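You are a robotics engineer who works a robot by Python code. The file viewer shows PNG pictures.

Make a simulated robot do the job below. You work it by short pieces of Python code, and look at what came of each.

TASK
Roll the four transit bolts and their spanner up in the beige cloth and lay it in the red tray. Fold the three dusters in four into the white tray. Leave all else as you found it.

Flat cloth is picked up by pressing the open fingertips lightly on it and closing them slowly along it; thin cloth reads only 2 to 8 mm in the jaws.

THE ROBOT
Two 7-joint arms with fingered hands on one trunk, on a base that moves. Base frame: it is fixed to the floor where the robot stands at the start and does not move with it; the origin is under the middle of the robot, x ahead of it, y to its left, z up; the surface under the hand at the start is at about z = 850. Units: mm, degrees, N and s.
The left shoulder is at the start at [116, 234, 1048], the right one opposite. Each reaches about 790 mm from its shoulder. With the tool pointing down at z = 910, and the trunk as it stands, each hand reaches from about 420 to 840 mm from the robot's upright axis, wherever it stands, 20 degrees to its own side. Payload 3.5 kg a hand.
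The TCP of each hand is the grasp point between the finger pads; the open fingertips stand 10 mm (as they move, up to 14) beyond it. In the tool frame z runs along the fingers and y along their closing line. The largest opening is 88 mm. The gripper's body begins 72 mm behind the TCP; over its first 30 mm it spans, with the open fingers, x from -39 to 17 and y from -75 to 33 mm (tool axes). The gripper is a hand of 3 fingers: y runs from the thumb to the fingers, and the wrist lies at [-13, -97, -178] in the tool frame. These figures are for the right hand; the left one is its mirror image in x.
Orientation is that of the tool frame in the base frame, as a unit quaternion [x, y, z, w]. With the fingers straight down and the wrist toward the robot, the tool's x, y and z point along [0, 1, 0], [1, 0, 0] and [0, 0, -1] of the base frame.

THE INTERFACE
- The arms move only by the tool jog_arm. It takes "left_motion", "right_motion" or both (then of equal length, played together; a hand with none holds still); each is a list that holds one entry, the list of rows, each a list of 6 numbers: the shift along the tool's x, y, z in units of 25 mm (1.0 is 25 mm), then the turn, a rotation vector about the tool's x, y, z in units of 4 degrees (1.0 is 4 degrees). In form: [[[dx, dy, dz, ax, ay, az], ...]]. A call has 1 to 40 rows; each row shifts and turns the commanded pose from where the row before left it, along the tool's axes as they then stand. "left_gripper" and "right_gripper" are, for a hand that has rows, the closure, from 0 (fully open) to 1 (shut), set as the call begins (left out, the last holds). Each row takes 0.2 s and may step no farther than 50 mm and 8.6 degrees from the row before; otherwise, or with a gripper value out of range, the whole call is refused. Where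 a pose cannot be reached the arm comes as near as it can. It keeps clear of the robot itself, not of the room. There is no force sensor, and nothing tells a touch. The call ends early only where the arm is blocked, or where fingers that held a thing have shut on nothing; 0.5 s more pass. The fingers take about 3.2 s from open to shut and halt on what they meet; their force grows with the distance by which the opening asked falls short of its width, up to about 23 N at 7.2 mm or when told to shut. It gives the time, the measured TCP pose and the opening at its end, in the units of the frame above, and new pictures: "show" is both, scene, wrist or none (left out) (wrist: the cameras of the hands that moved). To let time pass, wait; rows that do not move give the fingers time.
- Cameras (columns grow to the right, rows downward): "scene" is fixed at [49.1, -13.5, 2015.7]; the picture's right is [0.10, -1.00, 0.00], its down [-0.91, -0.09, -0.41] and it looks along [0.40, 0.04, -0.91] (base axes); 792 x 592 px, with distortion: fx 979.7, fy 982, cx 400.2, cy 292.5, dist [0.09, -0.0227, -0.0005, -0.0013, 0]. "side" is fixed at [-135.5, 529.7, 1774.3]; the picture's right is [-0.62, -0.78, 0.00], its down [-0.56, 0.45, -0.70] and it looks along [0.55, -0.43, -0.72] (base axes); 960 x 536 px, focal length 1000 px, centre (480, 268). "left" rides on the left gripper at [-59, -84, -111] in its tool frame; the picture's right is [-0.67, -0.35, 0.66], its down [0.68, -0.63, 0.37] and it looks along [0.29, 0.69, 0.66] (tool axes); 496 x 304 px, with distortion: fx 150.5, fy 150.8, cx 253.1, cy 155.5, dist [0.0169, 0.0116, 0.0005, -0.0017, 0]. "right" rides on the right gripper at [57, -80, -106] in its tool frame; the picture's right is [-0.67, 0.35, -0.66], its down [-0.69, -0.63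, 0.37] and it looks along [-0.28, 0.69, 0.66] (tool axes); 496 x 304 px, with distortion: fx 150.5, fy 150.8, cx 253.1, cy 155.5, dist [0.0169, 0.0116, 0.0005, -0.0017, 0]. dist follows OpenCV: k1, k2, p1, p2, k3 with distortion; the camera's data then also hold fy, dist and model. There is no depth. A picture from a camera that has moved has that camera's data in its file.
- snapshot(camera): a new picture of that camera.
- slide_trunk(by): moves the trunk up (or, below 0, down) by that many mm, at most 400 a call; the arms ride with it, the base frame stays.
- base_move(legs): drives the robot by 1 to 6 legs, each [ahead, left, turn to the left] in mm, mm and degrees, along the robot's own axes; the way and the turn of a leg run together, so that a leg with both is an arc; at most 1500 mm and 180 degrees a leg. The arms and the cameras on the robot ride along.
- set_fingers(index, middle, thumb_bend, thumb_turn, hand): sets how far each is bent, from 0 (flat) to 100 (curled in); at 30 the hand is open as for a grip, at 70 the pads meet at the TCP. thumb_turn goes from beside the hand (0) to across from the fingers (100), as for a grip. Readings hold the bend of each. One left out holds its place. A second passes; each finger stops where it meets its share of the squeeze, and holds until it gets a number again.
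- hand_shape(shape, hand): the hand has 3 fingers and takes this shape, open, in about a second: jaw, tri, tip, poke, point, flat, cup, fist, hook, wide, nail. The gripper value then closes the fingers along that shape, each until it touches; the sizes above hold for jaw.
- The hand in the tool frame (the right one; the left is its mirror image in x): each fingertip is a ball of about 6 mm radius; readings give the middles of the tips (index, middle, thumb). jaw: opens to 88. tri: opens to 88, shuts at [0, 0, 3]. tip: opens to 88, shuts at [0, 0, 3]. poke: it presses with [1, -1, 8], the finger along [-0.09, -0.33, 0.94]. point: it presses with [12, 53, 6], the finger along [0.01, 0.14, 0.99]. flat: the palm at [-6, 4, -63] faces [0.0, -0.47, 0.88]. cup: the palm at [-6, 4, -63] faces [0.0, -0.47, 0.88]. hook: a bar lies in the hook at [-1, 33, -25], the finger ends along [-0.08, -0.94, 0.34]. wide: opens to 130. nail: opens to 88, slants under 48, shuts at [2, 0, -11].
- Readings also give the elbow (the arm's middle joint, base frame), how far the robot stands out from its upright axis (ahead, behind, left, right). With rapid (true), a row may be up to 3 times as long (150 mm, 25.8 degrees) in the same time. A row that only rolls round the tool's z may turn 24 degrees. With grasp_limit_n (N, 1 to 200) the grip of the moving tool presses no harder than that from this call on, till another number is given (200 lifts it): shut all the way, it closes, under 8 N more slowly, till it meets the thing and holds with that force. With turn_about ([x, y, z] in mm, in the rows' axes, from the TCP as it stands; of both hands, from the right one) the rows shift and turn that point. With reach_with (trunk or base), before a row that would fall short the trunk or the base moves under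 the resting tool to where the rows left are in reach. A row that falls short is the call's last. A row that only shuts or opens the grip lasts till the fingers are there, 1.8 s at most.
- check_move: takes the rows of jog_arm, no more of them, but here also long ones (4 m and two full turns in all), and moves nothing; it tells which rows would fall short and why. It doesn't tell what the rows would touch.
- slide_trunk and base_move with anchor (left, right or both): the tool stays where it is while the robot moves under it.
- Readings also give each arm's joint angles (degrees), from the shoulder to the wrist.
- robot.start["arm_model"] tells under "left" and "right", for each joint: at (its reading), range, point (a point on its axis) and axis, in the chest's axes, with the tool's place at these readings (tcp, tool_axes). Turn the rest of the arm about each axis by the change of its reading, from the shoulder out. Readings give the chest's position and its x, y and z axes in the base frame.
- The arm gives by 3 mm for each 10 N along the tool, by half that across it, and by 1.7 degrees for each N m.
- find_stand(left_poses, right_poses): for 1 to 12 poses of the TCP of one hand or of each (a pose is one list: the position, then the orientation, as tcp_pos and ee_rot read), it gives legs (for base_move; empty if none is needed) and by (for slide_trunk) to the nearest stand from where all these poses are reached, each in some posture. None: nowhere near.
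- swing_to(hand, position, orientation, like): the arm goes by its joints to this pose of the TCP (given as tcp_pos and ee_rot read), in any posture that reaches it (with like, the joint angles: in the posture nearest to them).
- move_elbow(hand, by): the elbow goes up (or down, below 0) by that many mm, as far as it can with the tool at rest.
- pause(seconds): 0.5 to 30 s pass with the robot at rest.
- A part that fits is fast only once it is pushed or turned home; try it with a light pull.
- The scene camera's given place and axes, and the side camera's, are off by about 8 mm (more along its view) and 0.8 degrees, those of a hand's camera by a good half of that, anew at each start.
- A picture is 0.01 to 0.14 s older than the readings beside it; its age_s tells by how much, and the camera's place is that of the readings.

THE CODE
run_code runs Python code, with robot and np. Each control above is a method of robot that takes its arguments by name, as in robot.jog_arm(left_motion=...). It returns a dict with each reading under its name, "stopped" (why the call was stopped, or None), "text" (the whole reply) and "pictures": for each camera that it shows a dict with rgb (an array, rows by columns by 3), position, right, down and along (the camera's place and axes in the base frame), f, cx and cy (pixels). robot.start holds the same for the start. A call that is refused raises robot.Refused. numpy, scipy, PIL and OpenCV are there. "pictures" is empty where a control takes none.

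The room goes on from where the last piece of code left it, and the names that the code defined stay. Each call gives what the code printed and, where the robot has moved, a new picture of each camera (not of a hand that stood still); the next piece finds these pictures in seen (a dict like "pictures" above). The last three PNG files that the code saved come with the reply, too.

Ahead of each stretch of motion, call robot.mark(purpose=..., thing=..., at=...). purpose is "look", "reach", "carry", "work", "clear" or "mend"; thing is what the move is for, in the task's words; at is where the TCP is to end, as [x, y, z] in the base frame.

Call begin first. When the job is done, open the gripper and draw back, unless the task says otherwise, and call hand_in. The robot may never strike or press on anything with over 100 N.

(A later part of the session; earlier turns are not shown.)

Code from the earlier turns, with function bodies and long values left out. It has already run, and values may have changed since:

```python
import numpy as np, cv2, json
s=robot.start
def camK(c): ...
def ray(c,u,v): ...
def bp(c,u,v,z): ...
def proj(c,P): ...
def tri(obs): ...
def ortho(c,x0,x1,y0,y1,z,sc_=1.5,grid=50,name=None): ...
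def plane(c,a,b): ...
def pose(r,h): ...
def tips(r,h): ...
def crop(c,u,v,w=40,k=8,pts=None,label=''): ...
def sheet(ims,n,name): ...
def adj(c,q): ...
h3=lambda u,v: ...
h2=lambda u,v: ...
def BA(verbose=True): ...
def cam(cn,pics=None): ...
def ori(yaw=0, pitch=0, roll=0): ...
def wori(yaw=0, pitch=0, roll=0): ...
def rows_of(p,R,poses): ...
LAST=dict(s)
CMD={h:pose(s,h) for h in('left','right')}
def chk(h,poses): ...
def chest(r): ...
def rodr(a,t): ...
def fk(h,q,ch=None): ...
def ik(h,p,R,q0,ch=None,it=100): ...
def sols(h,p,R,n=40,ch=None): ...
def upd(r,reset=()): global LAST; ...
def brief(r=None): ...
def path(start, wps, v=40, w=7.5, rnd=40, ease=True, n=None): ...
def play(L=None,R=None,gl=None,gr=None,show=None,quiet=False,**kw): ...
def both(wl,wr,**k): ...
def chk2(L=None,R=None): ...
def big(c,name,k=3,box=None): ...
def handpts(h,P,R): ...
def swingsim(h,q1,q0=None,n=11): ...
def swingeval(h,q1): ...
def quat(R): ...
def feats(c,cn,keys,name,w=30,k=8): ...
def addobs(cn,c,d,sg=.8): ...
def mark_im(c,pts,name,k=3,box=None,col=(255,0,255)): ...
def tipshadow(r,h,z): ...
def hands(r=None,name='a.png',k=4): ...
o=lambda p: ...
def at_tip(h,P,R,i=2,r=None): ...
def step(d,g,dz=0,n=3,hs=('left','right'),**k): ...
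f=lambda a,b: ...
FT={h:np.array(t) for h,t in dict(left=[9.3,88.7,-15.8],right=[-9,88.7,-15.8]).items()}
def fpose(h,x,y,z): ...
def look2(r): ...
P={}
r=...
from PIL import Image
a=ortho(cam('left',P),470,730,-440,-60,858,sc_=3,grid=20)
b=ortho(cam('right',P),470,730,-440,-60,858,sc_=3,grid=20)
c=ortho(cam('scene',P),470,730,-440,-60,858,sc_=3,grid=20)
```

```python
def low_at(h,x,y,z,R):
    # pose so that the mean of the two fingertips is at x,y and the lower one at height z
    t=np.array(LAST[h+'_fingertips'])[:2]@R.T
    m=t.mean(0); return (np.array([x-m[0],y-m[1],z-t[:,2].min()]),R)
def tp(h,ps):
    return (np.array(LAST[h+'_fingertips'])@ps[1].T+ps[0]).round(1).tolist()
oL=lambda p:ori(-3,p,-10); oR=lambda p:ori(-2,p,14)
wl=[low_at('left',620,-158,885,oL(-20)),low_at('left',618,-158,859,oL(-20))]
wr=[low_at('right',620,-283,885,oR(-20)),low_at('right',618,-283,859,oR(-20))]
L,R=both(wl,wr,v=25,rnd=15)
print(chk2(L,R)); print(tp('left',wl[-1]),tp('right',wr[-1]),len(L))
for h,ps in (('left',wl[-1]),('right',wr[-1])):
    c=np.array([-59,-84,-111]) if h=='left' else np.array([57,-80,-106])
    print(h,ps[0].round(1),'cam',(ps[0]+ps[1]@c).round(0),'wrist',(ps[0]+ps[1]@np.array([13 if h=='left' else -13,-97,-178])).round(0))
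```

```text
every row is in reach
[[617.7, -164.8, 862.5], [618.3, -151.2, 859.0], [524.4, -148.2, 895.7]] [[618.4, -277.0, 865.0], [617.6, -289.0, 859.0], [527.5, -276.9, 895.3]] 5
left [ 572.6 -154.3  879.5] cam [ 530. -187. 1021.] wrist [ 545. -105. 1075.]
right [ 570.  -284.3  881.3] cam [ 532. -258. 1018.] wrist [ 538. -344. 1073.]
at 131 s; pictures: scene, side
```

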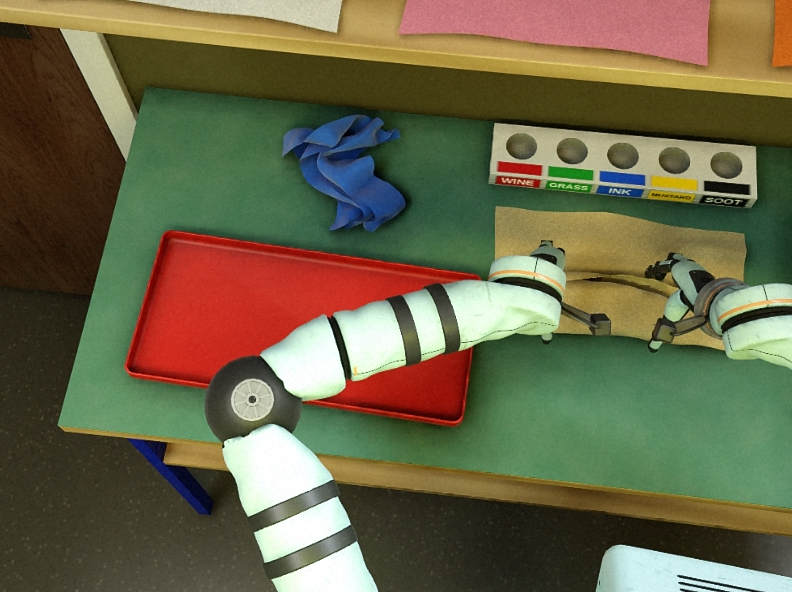

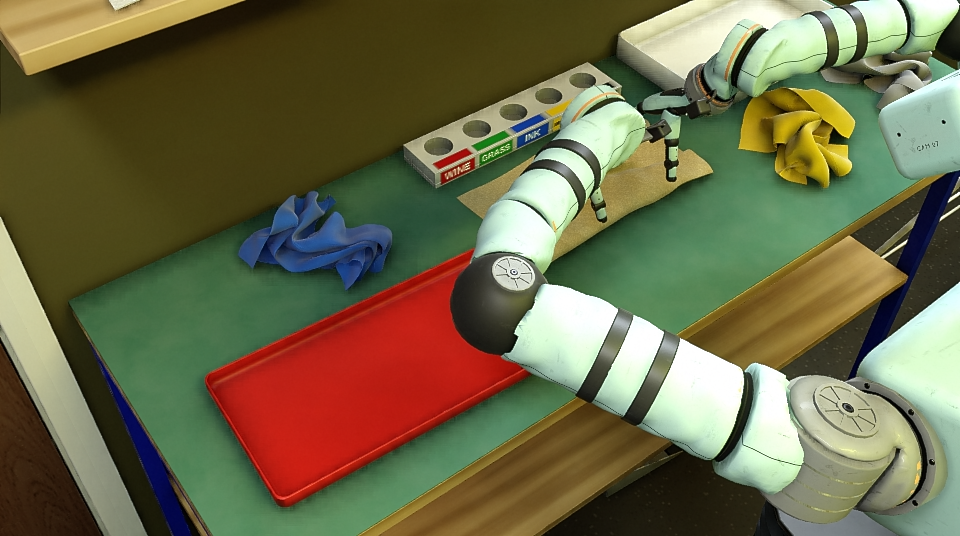

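```python
robot.mark(purpose='mend',thing='beige cloth (tuck its edge to the bolts)',at=[572,-220,880])
r=play(L,R,show='both')
for h in('left','right'): print(h,tips(r,h).round(1).tolist())
hands(r,'a.png'); big(r['pictures']['scene'],'b.png',4,(470,170,792,400))
```

```text
t 132.5 stopped None base [-56.8, -239.8, -0.2] chest [0.2, -240.3, 1043.2]
  left [ 573.2 -154.1  878.4] err [ 0.6  0.2 -1.1] 0.2 w 83.2 q [105, 49, -79, 78, 114, -81, 74] el [339.0, 100.0, 1087.0]
  right [ 571.4 -284.4  879.7] err [ 1.4 -0.1 -1.6] 0.3 w 79.6 q [105, 45, -77, 78, 111, -80, 84] el [346.0, -562.0, 1081.0]
left [[618.3, -164.6, 861.5], [618.9, -150.9, 858.0], [525.0, -148.0, 894.5]]
right [[617.3, -276.6, 863.4], [617.2, -289.7, 858.2], [524.2, -286.8, 895.6]]
at 133 s; pictures: scene, right, left, side, a.png, b.png
```

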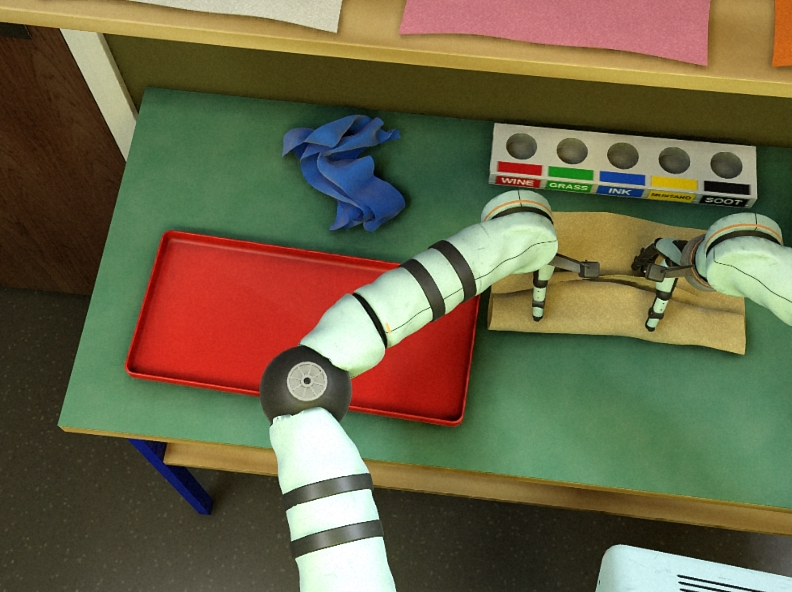

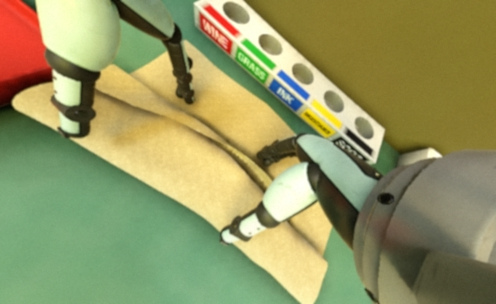

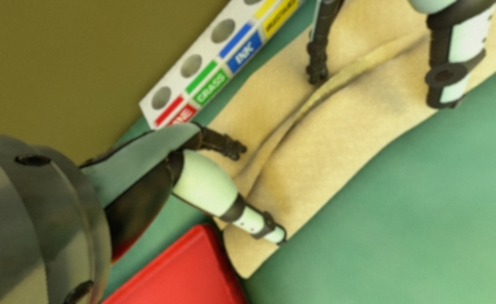

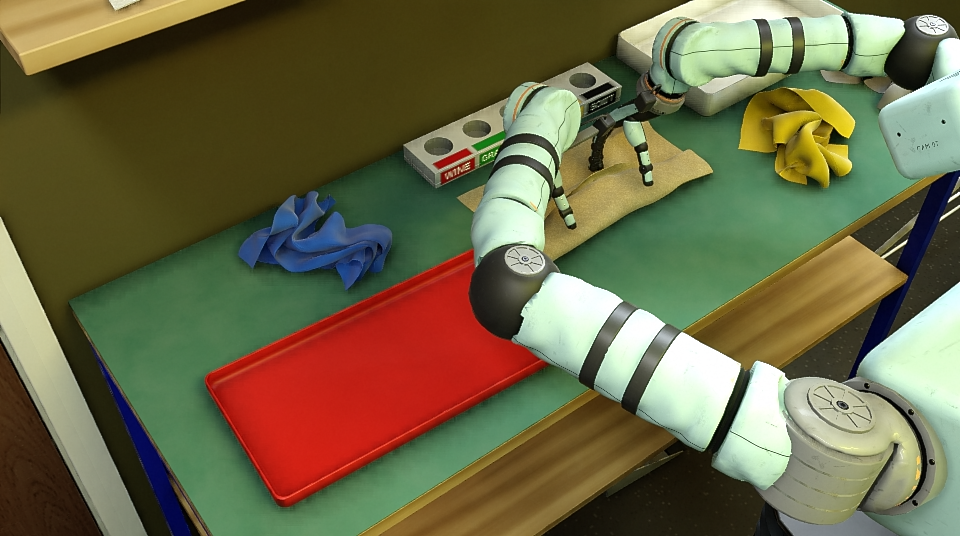

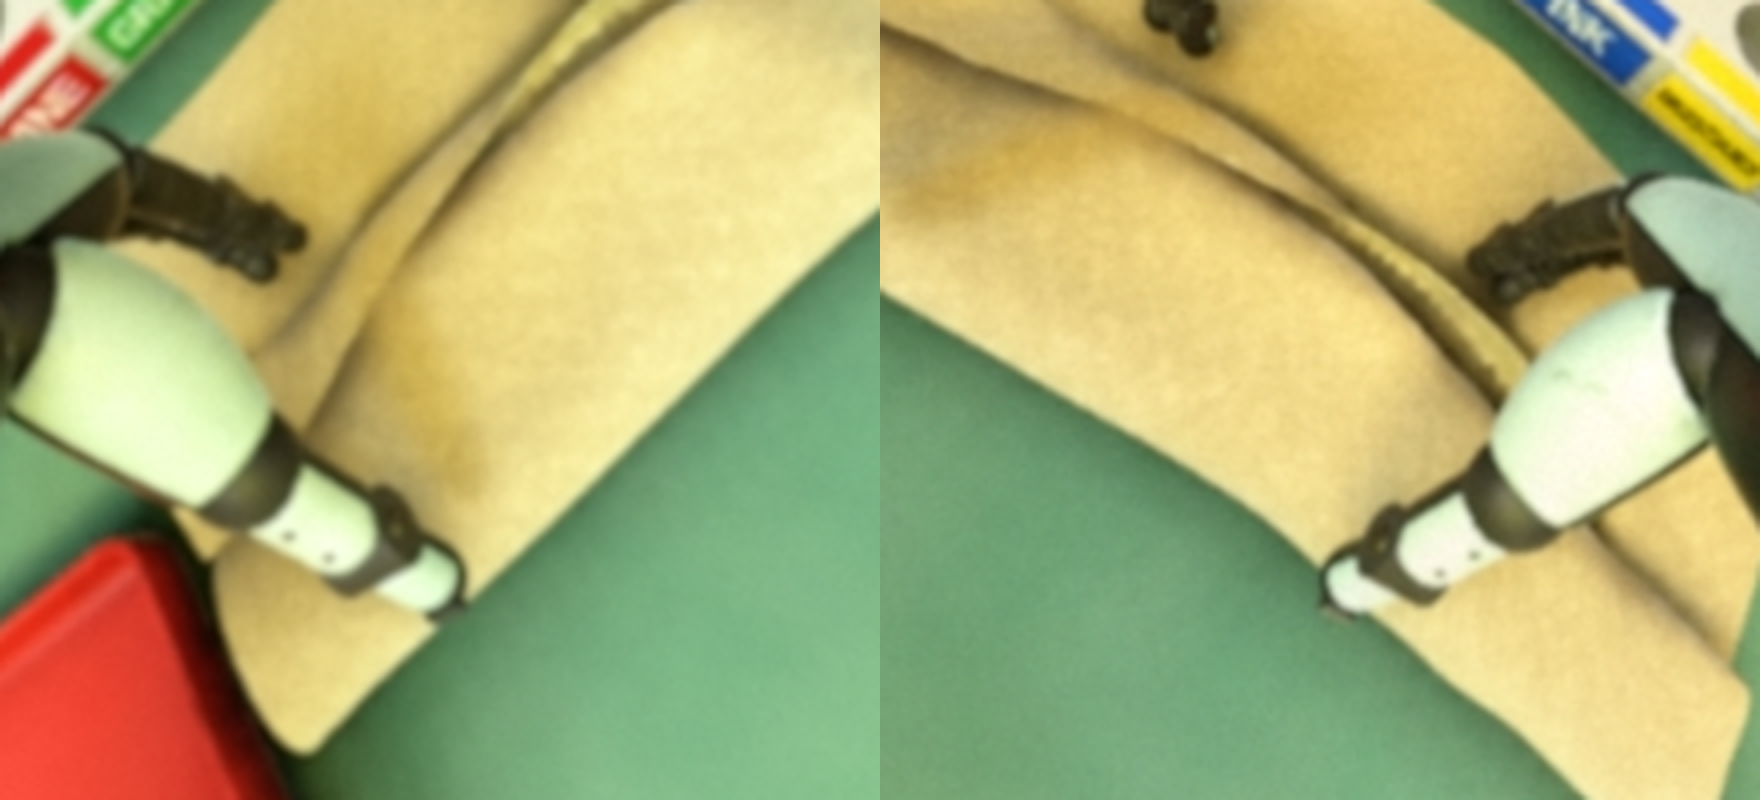

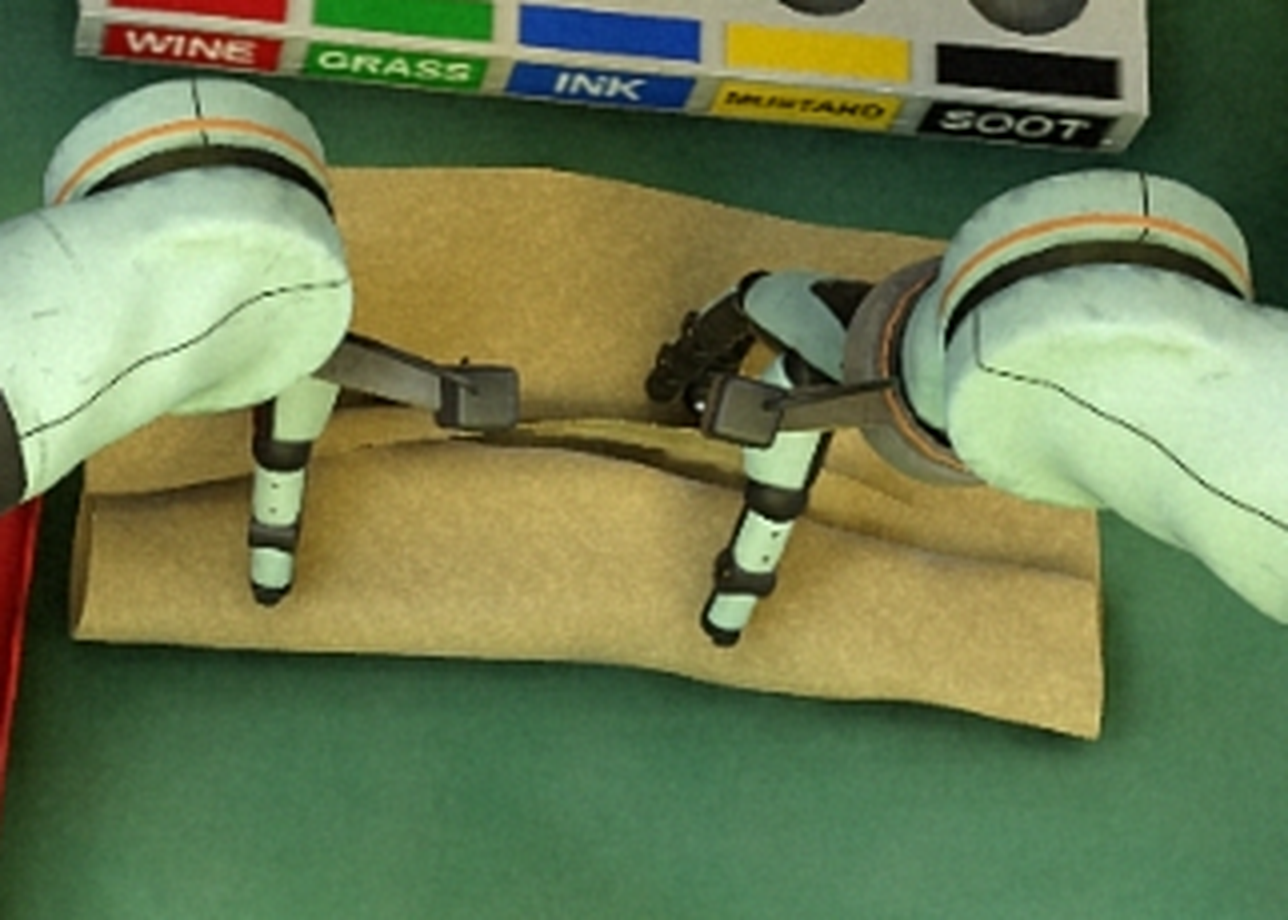

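```python
wl=[low_at('left',606,-158,860,oL(-14)),low_at('left',601,-158,860,oL(-1))]
wr=[low_at('right',606,-283,860,oR(-14)),low_at('right',601,-283,860,oR(-1))]
L,R=both(wl,wr,v=12,w=4.5,rnd=5)
print(chk2(L,R),len(L)); print(tp('left',wl[-1]),tp('right',wr[-1]))
r=play(L,R,show='both')
for h in('left','right'): print(h,tips(r,h).round(1).tolist())
hands(r,'a.png'); big(r['pictures']['scene'],'b.png',4,(470,170,792,400))
```

```text
every row is in reach 6
[[600.5, -164.8, 863.4], [601.5, -151.2, 860.0], [500.8, -153.5, 864.6]] [[600.7, -276.5, 865.0], [601.3, -289.5, 860.0], [501.7, -278.6, 866.3]]
t 136.3 stopped None base [-56.8, -239.8, -0.2] chest [0.5, -240.3, 1042.2]
  left [ 552.4 -156.5  862.9] err [ 0.5  0.4 -2. ] 0.1 w 87.9 q [103, 58, -83, 103, 82, -69, 98] el [320.0, 141.0, 1086.0]
  right [ 552.3 -280.6  864.4] err [ 0.7 -0.3 -1.7] 0.2 w 79.6 q [103, 51, -81, 101, 80, -74, 110] el [336.0, -593.0, 1078.0]
left [[601.0, -164.5, 861.4], [602.6, -149.5, 856.1], [501.3, -153.1, 862.7]]
right [[601.4, -276.7, 863.3], [601.1, -289.9, 857.0], [502.4, -279.1, 864.7]]
at 136 s; pictures: scene, right, left, side, a.png, b.png
```

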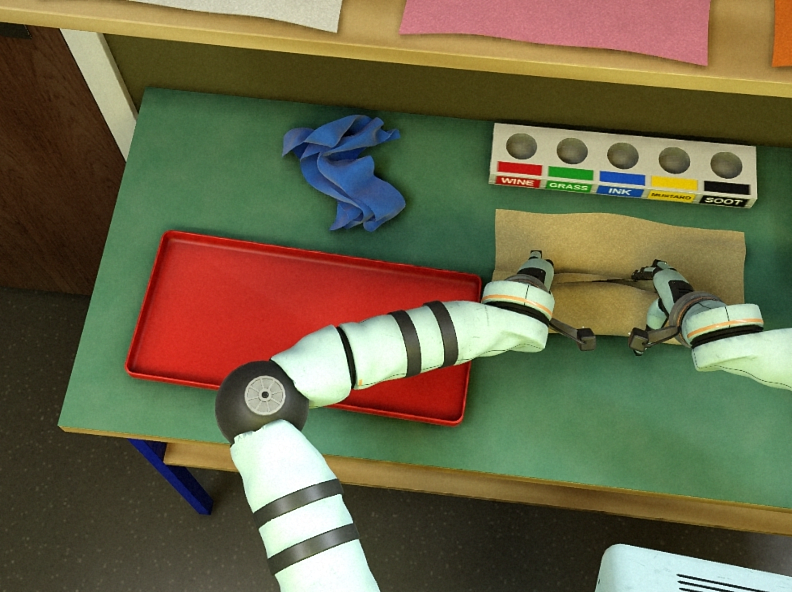

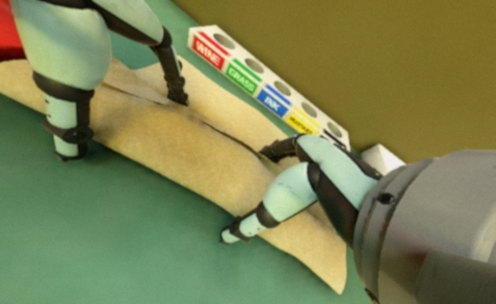

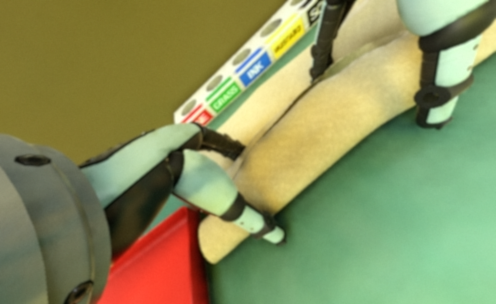

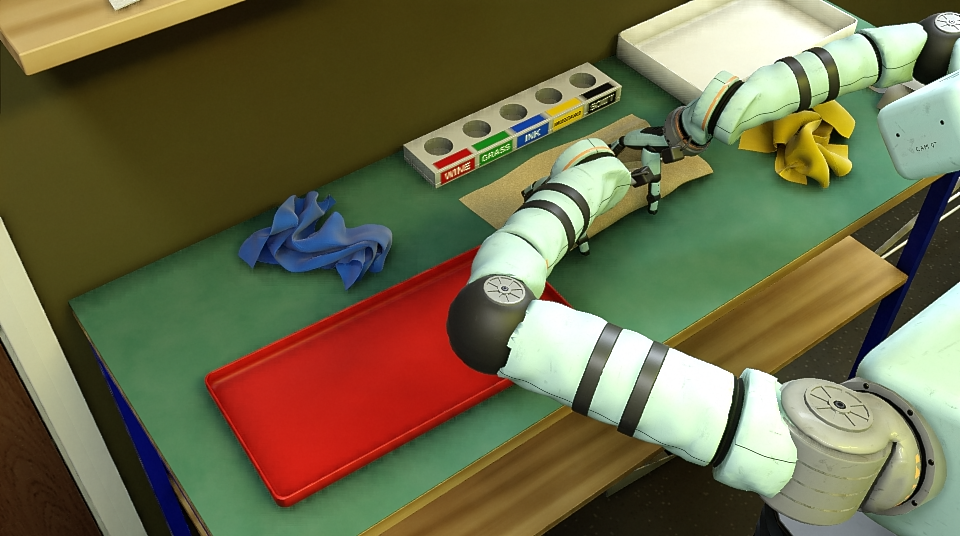

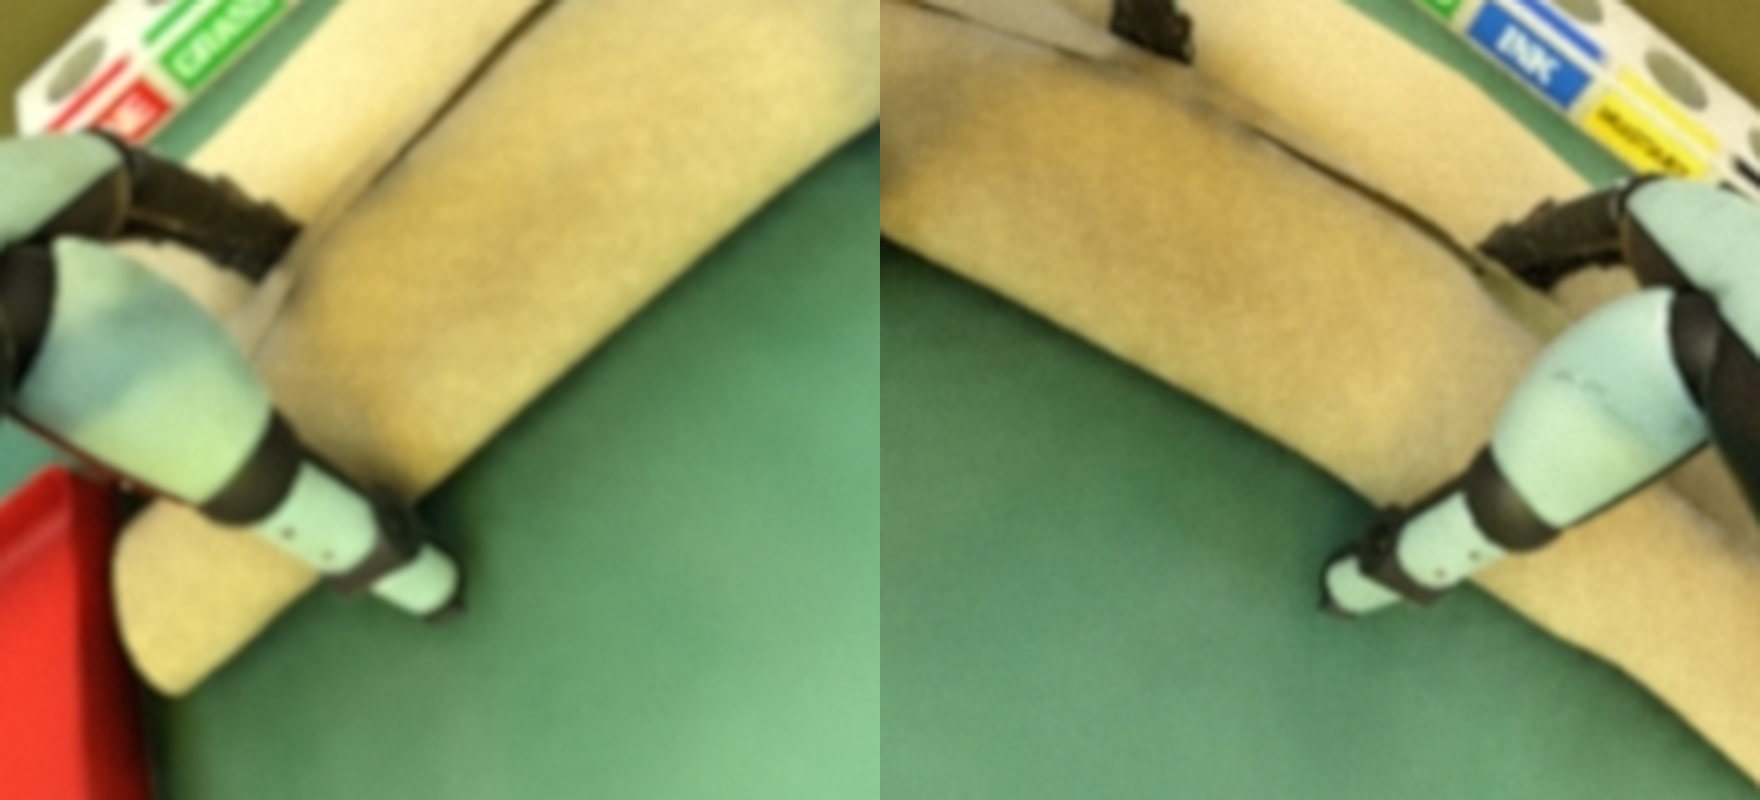

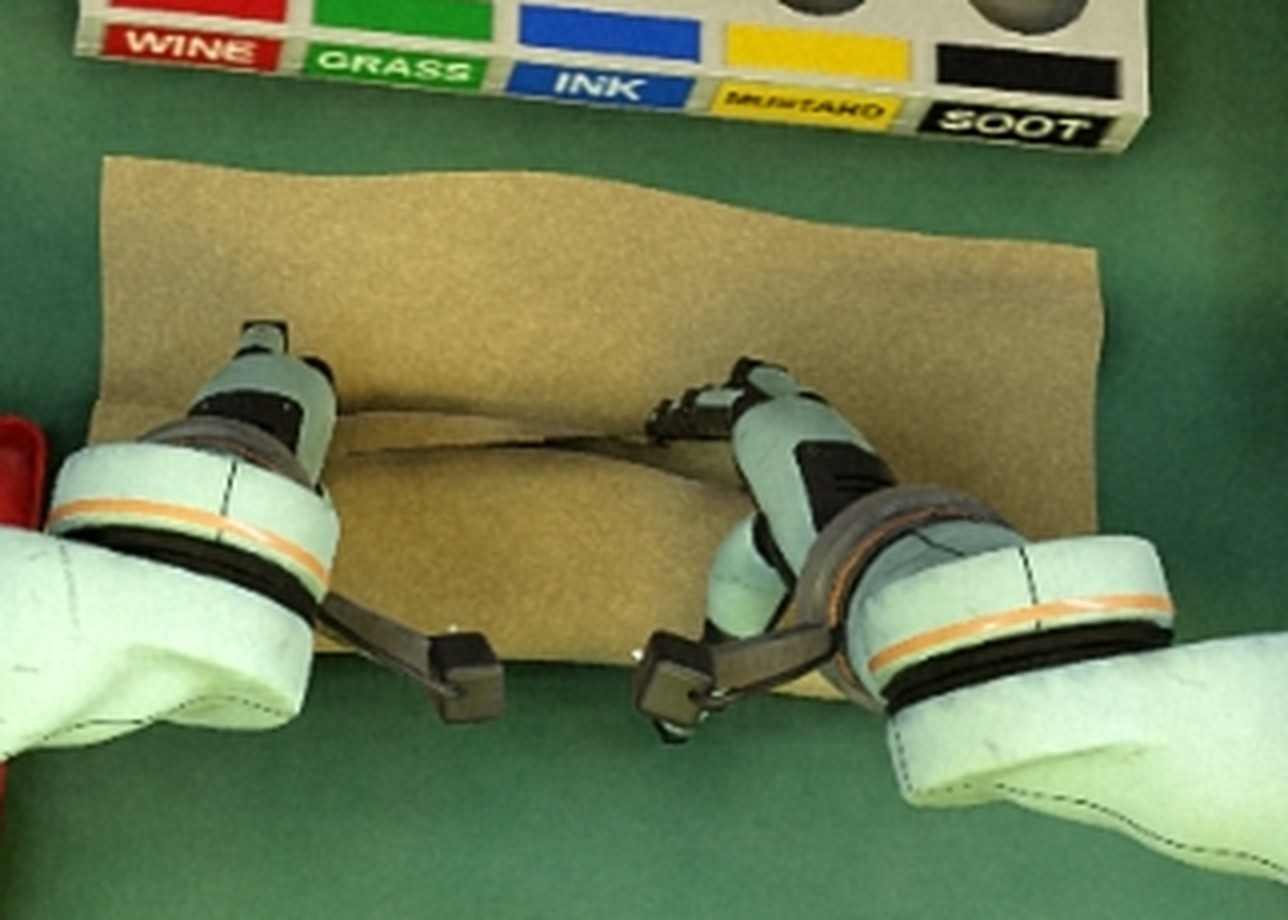

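```python
r=step(-3,0.25,dz=3.5,n=4,grasp_limit_n=8,show='both')
hands(r,'a.png'); big(r['pictures']['scene'],'b.png',4,(470,170,792,400))
```

```text
t 139.6 stopped None base [-56.8, -239.8, -0.2] chest [0.5, -240.2, 1042.2]
  left [ 549.3 -156.7  866.9] err [ 0.4 -0.  -1.5] 0.3 w 65.0 q [103, 58, -83, 104, 82, -70, 99] el [319.0, 142.0, 1089.0]
  right [ 549.3 -279.7  867.6] err [ 0.7  0.5 -2. ] 0.4 w 67.1 q [103, 51, -81, 102, 80, -74, 110] el [335.0, -593.0, 1080.0]
left [[585.2, -164.5, 864.4], [587.0, -151.1, 862.6], [510.7, -155.7, 864.6]]
right [[587.8, -275.4, 864.5], [588.0, -288.6, 861.9], [509.5, -277.6, 866.0]]
at 140 s; pictures: scene, right, left, side, a.png, b.png
```

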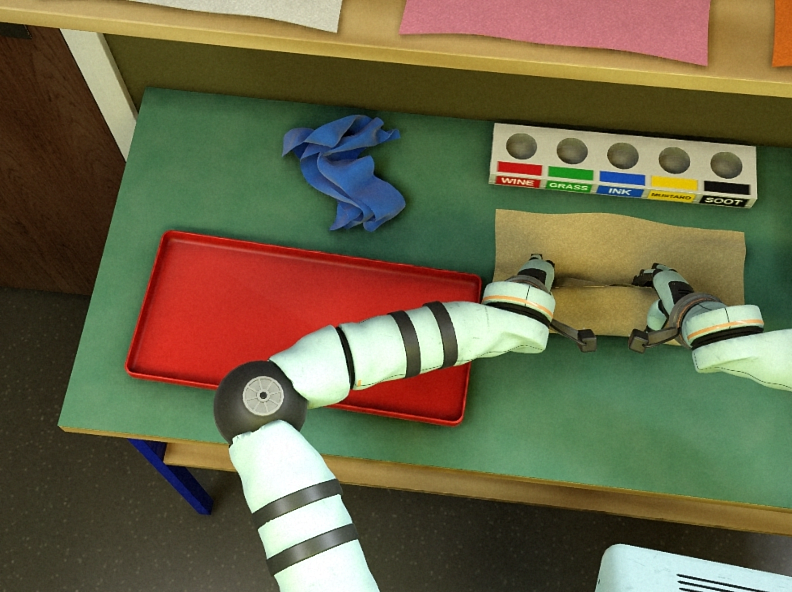

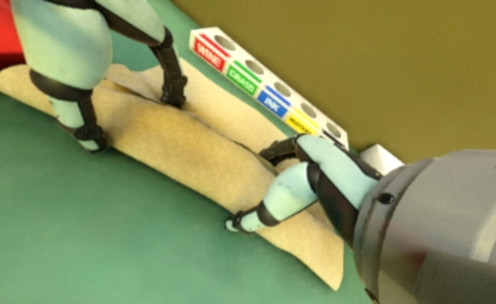

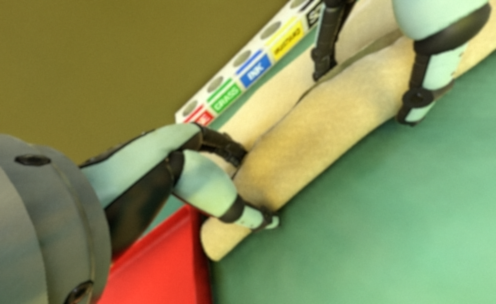

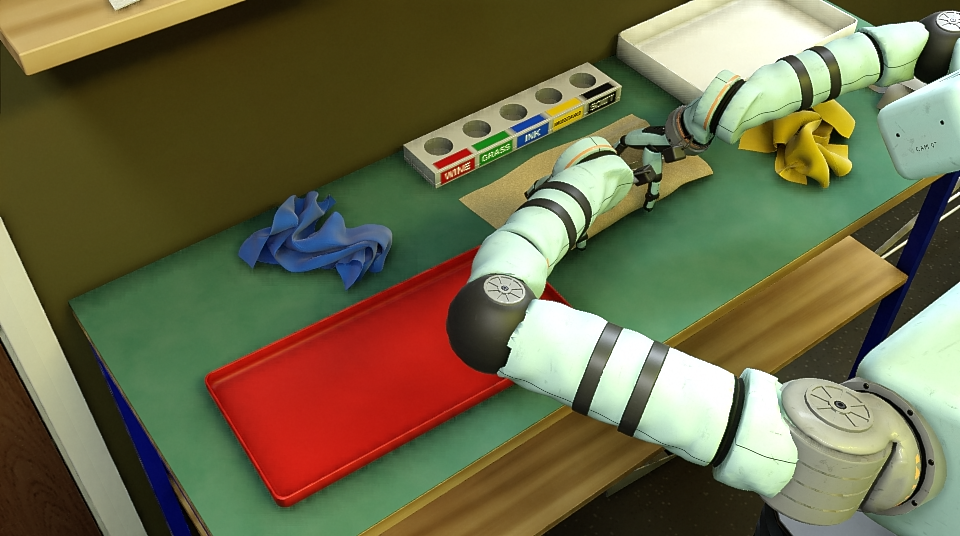

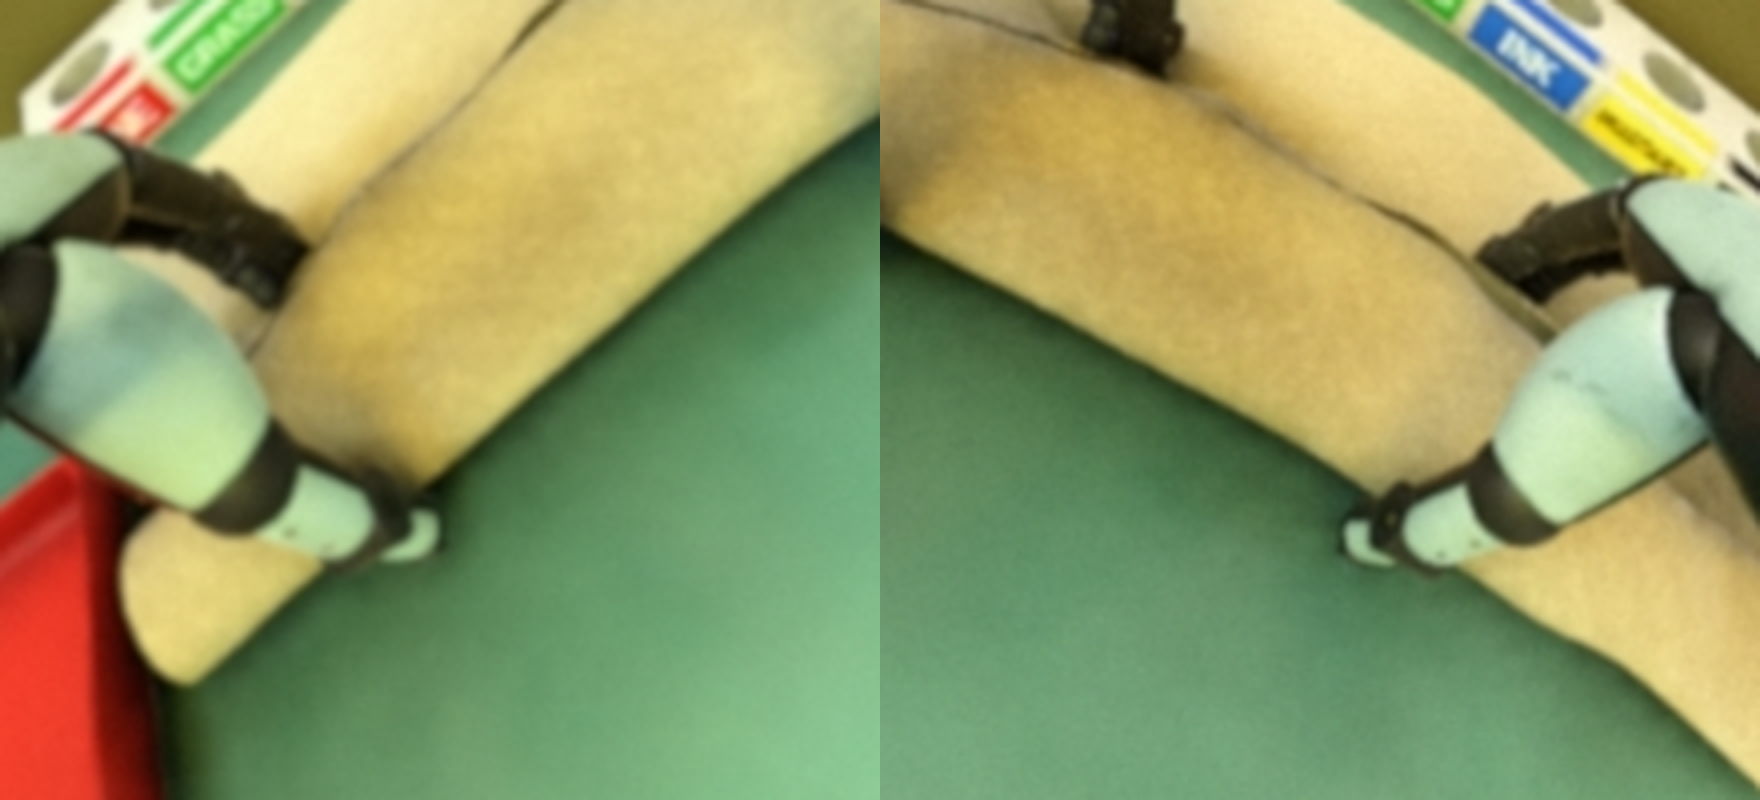

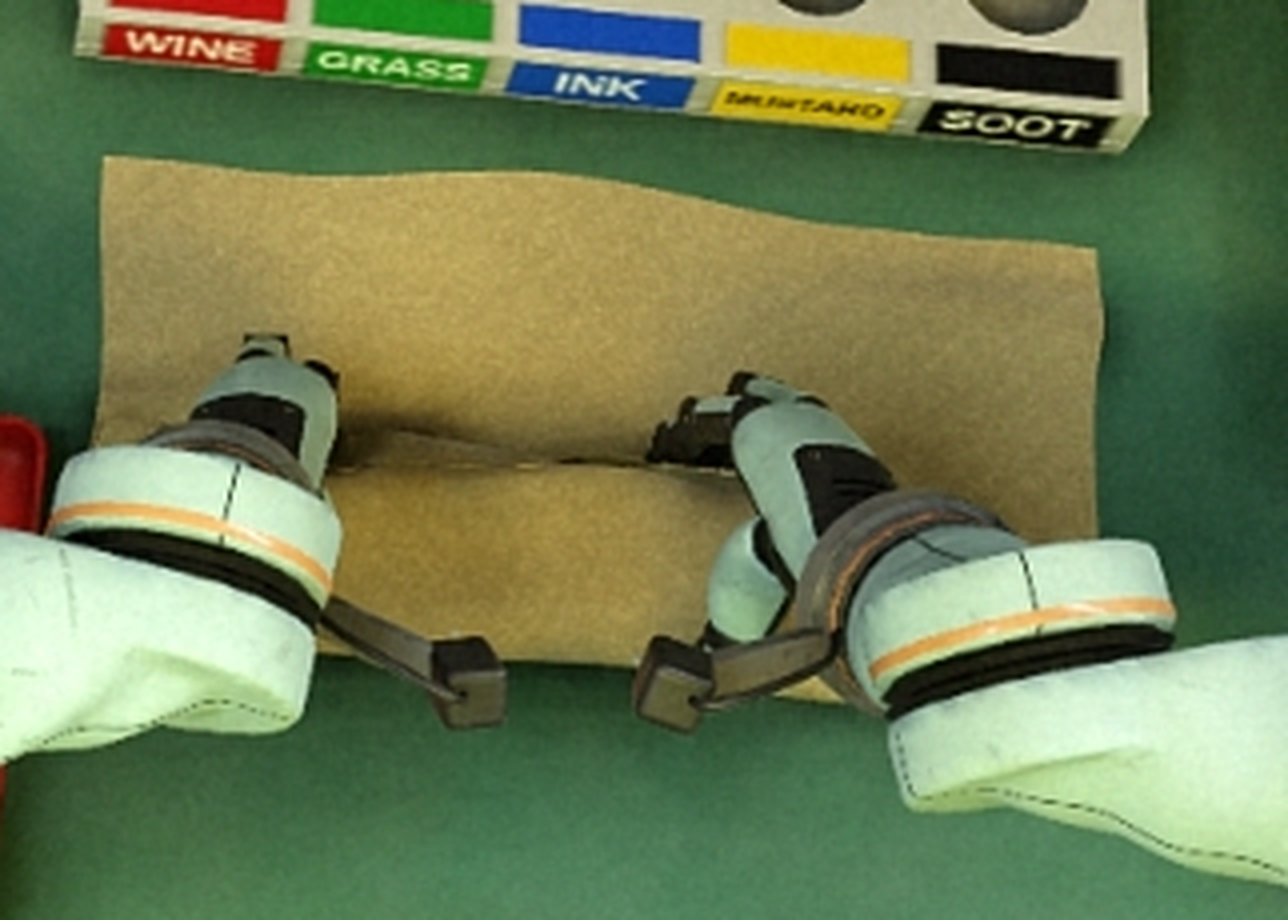

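```python
r=step(-7,0.46,dz=-2.5,n=4,grasp_limit_n=8,show='both')
hands(r,'a.png'); big(r['pictures']['scene'],'b.png',4,(470,170,792,400))
```

```text
t 141.5 stopped None base [-56.8, -239.8, -0.2] chest [0.4, -240.3, 1042.3]
  left [ 542.9 -156.6  865.1] err [ 1.  -0.3 -0.9] 0.3 w 43.4 q [103, 58, -83, 106, 82, -70, 100] el [317.0, 145.0, 1089.0]
  right [ 542.6 -280.4  865.6] err [ 1.  -0.4 -1.6] 0.3 w 43.7 q [103, 52, -82, 104, 80, -75, 112] el [334.0, -596.0, 1080.0]
left [[570.2, -163.4, 862.1], [571.1, -149.8, 859.5], [515.3, -156.6, 863.9]]
right [[571.2, -275.6, 862.8], [571.0, -289.0, 859.4], [515.9, -279.1, 862.7]]
at 142 s; pictures: scene, right, left, side, a.png, b.png
```

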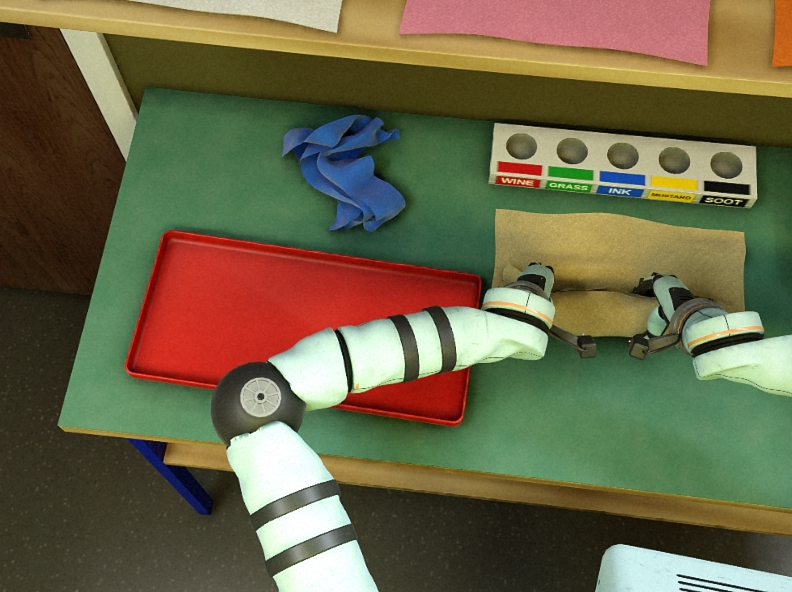

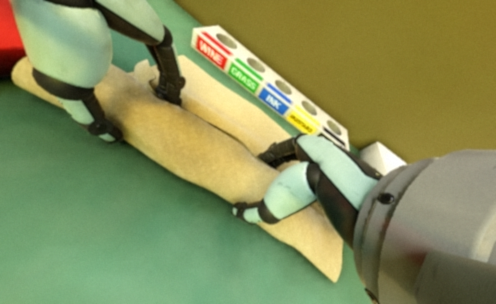

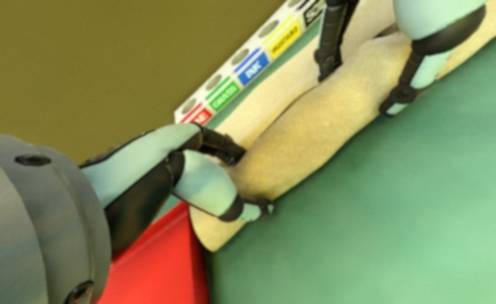

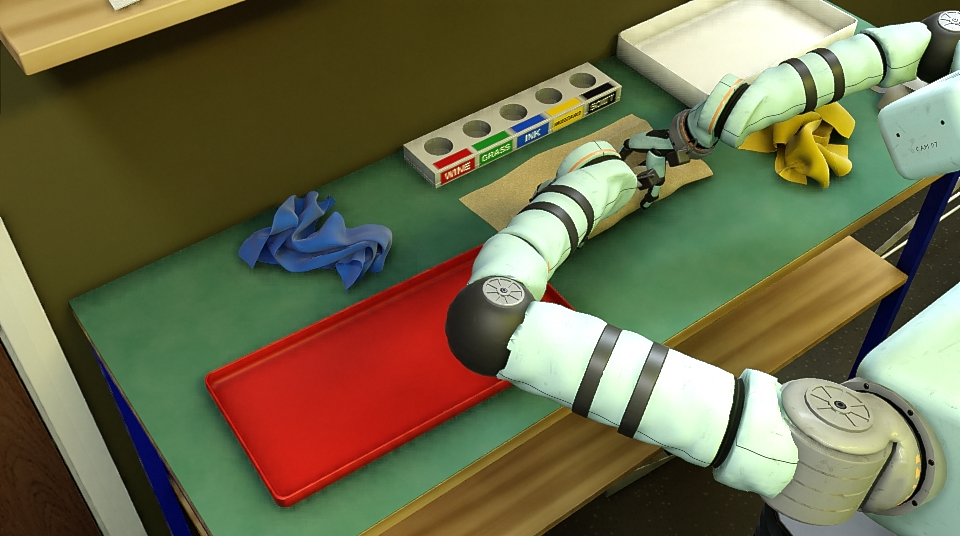

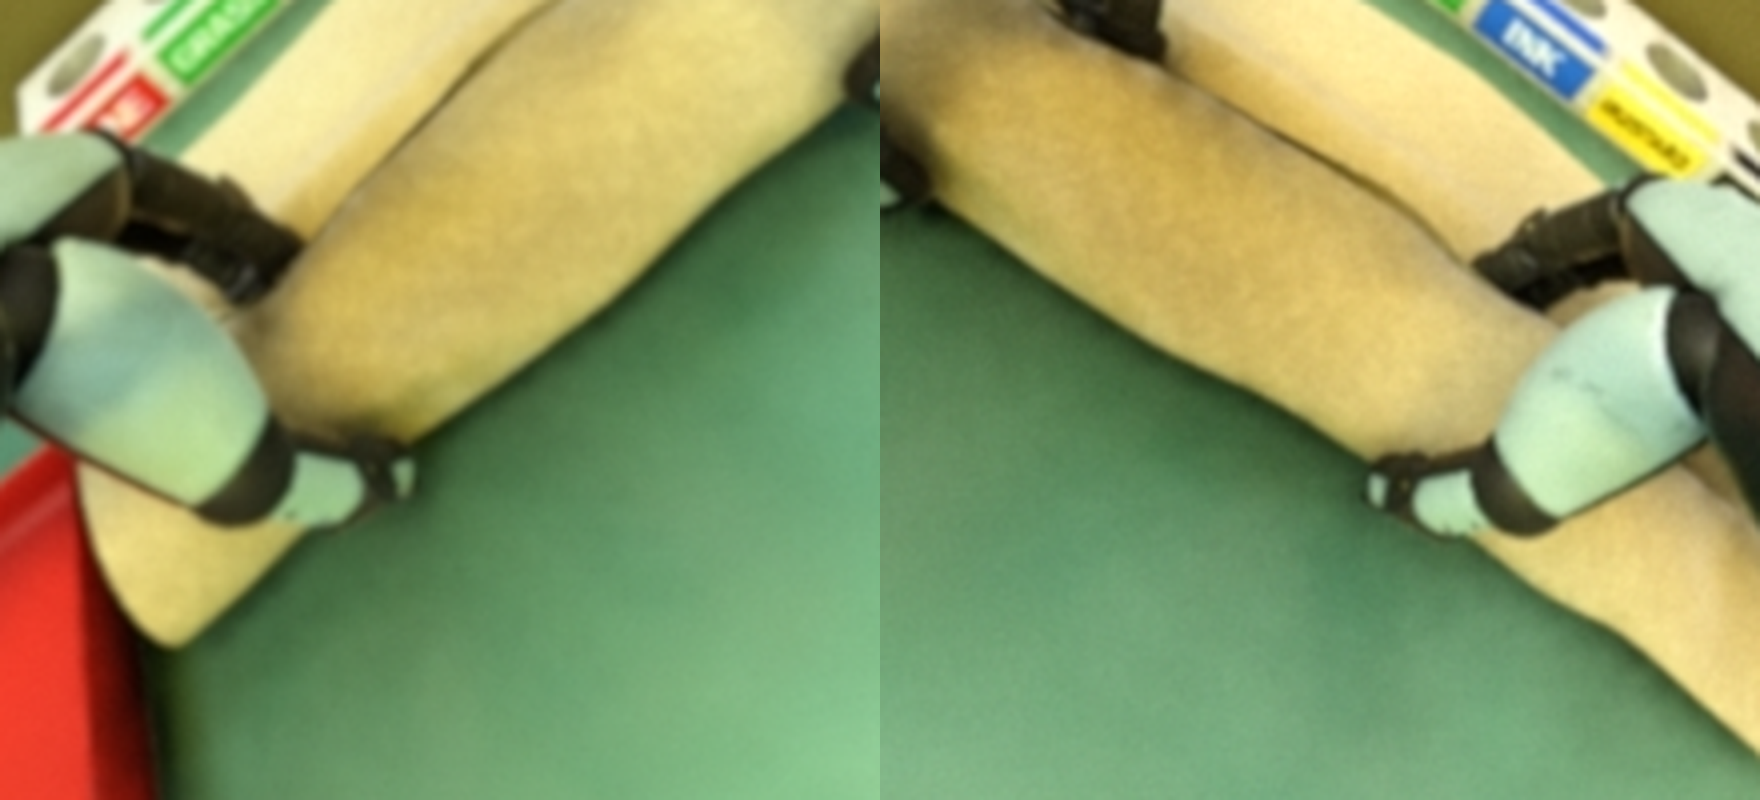

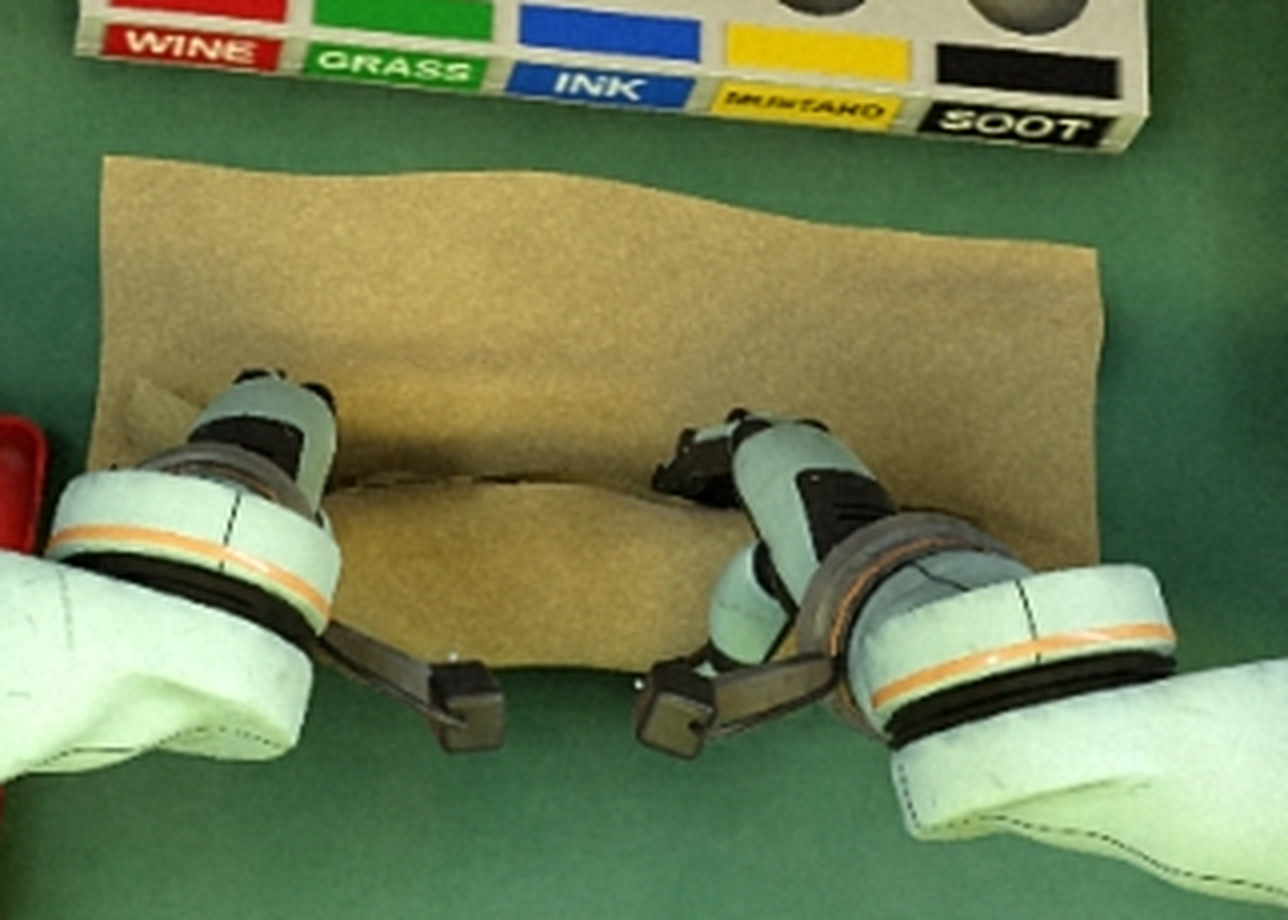

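```python
print(FT)
for x in (520,505,490,475):
    L=path(CMD['left'],[fpose('left',x,-185,877)],v=45); R=path(CMD['right'],[fpose('right',x,-325,877)],v=45)
    print(x,chk2(L,R))
for h,y in(('left',-185),('right',-325)):
    p,Rm=fpose(h,505,y,877); c=np.array([-59,-84,-111]) if h=='left' else np.array([57,-80,-106])
    print(h,p.round(0),'cam',(p+Rm@c).round(0),'wrist',(p+Rm@np.array([13 if h=='left' else -13,-97,-178])).round(0))
print([ (j['range']) for j in s['arm_model']['left']['joints']] if 'joints' in s['arm_model']['left'] else s['arm_model']['left'])
```

```text
{'left': array([  9.3,  88.7, -15.8]), 'right': array([ -9. ,  88.7, -15.8])}
520 every row is in reach
505 every row is in reach
490 every row is in reach
475 every row is in reach
left [ 426. -201.  836.] cam [ 304. -212.  924.] wrist [ 279. -119.  951.]
right [ 427. -304.  836.] cam [ 312. -285.  921.] wrist [ 275. -375.  950.]
{'at': [93.97, 91.92, -35.97, 114.41, 127.54, -114.36, 85.76], 'range': [[-66.0, 170.0], [-23.0, 147.0], [-147.0, 147.0], [2.0, 144.0], [-164.0, 164.0], [-164.0, 164.0], [-172.0, 172.0]], 'point': [[35.4, 172.3, 0.4], [55.2, 233.3, 20.9], [78.8, 316.1, 48.4], [148.5, 497.7, 134.6], [193.7, 449.2, 204.0], [262.3, 305.1, 314.9], [306.4, 305.1, 282.0]], 'axis': [[0.0014, -0.9551, -0.2962], [-0.0731, -0.2955, 0.9525], [-0.2613, -0.9161, -0.3042], [0.8219, -0.0459, -0.5678], [-0.3529, 0.7414, -0.5708], [-0.9172, -0.0646, -0.3932], [-0.8016, -0.001, 0.5979]], 'slides': [False, False, False, False, False, False, False], 'tcp': [405.2, 292.6, 171.4], 'tool_axes': [[-0.0009, 1.0, 0.0004], [0.9599, 0.0007, 0.2804], [0.2804, 0.0007, -0.9599]]}
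at 142 s; pictures: scene, side
```

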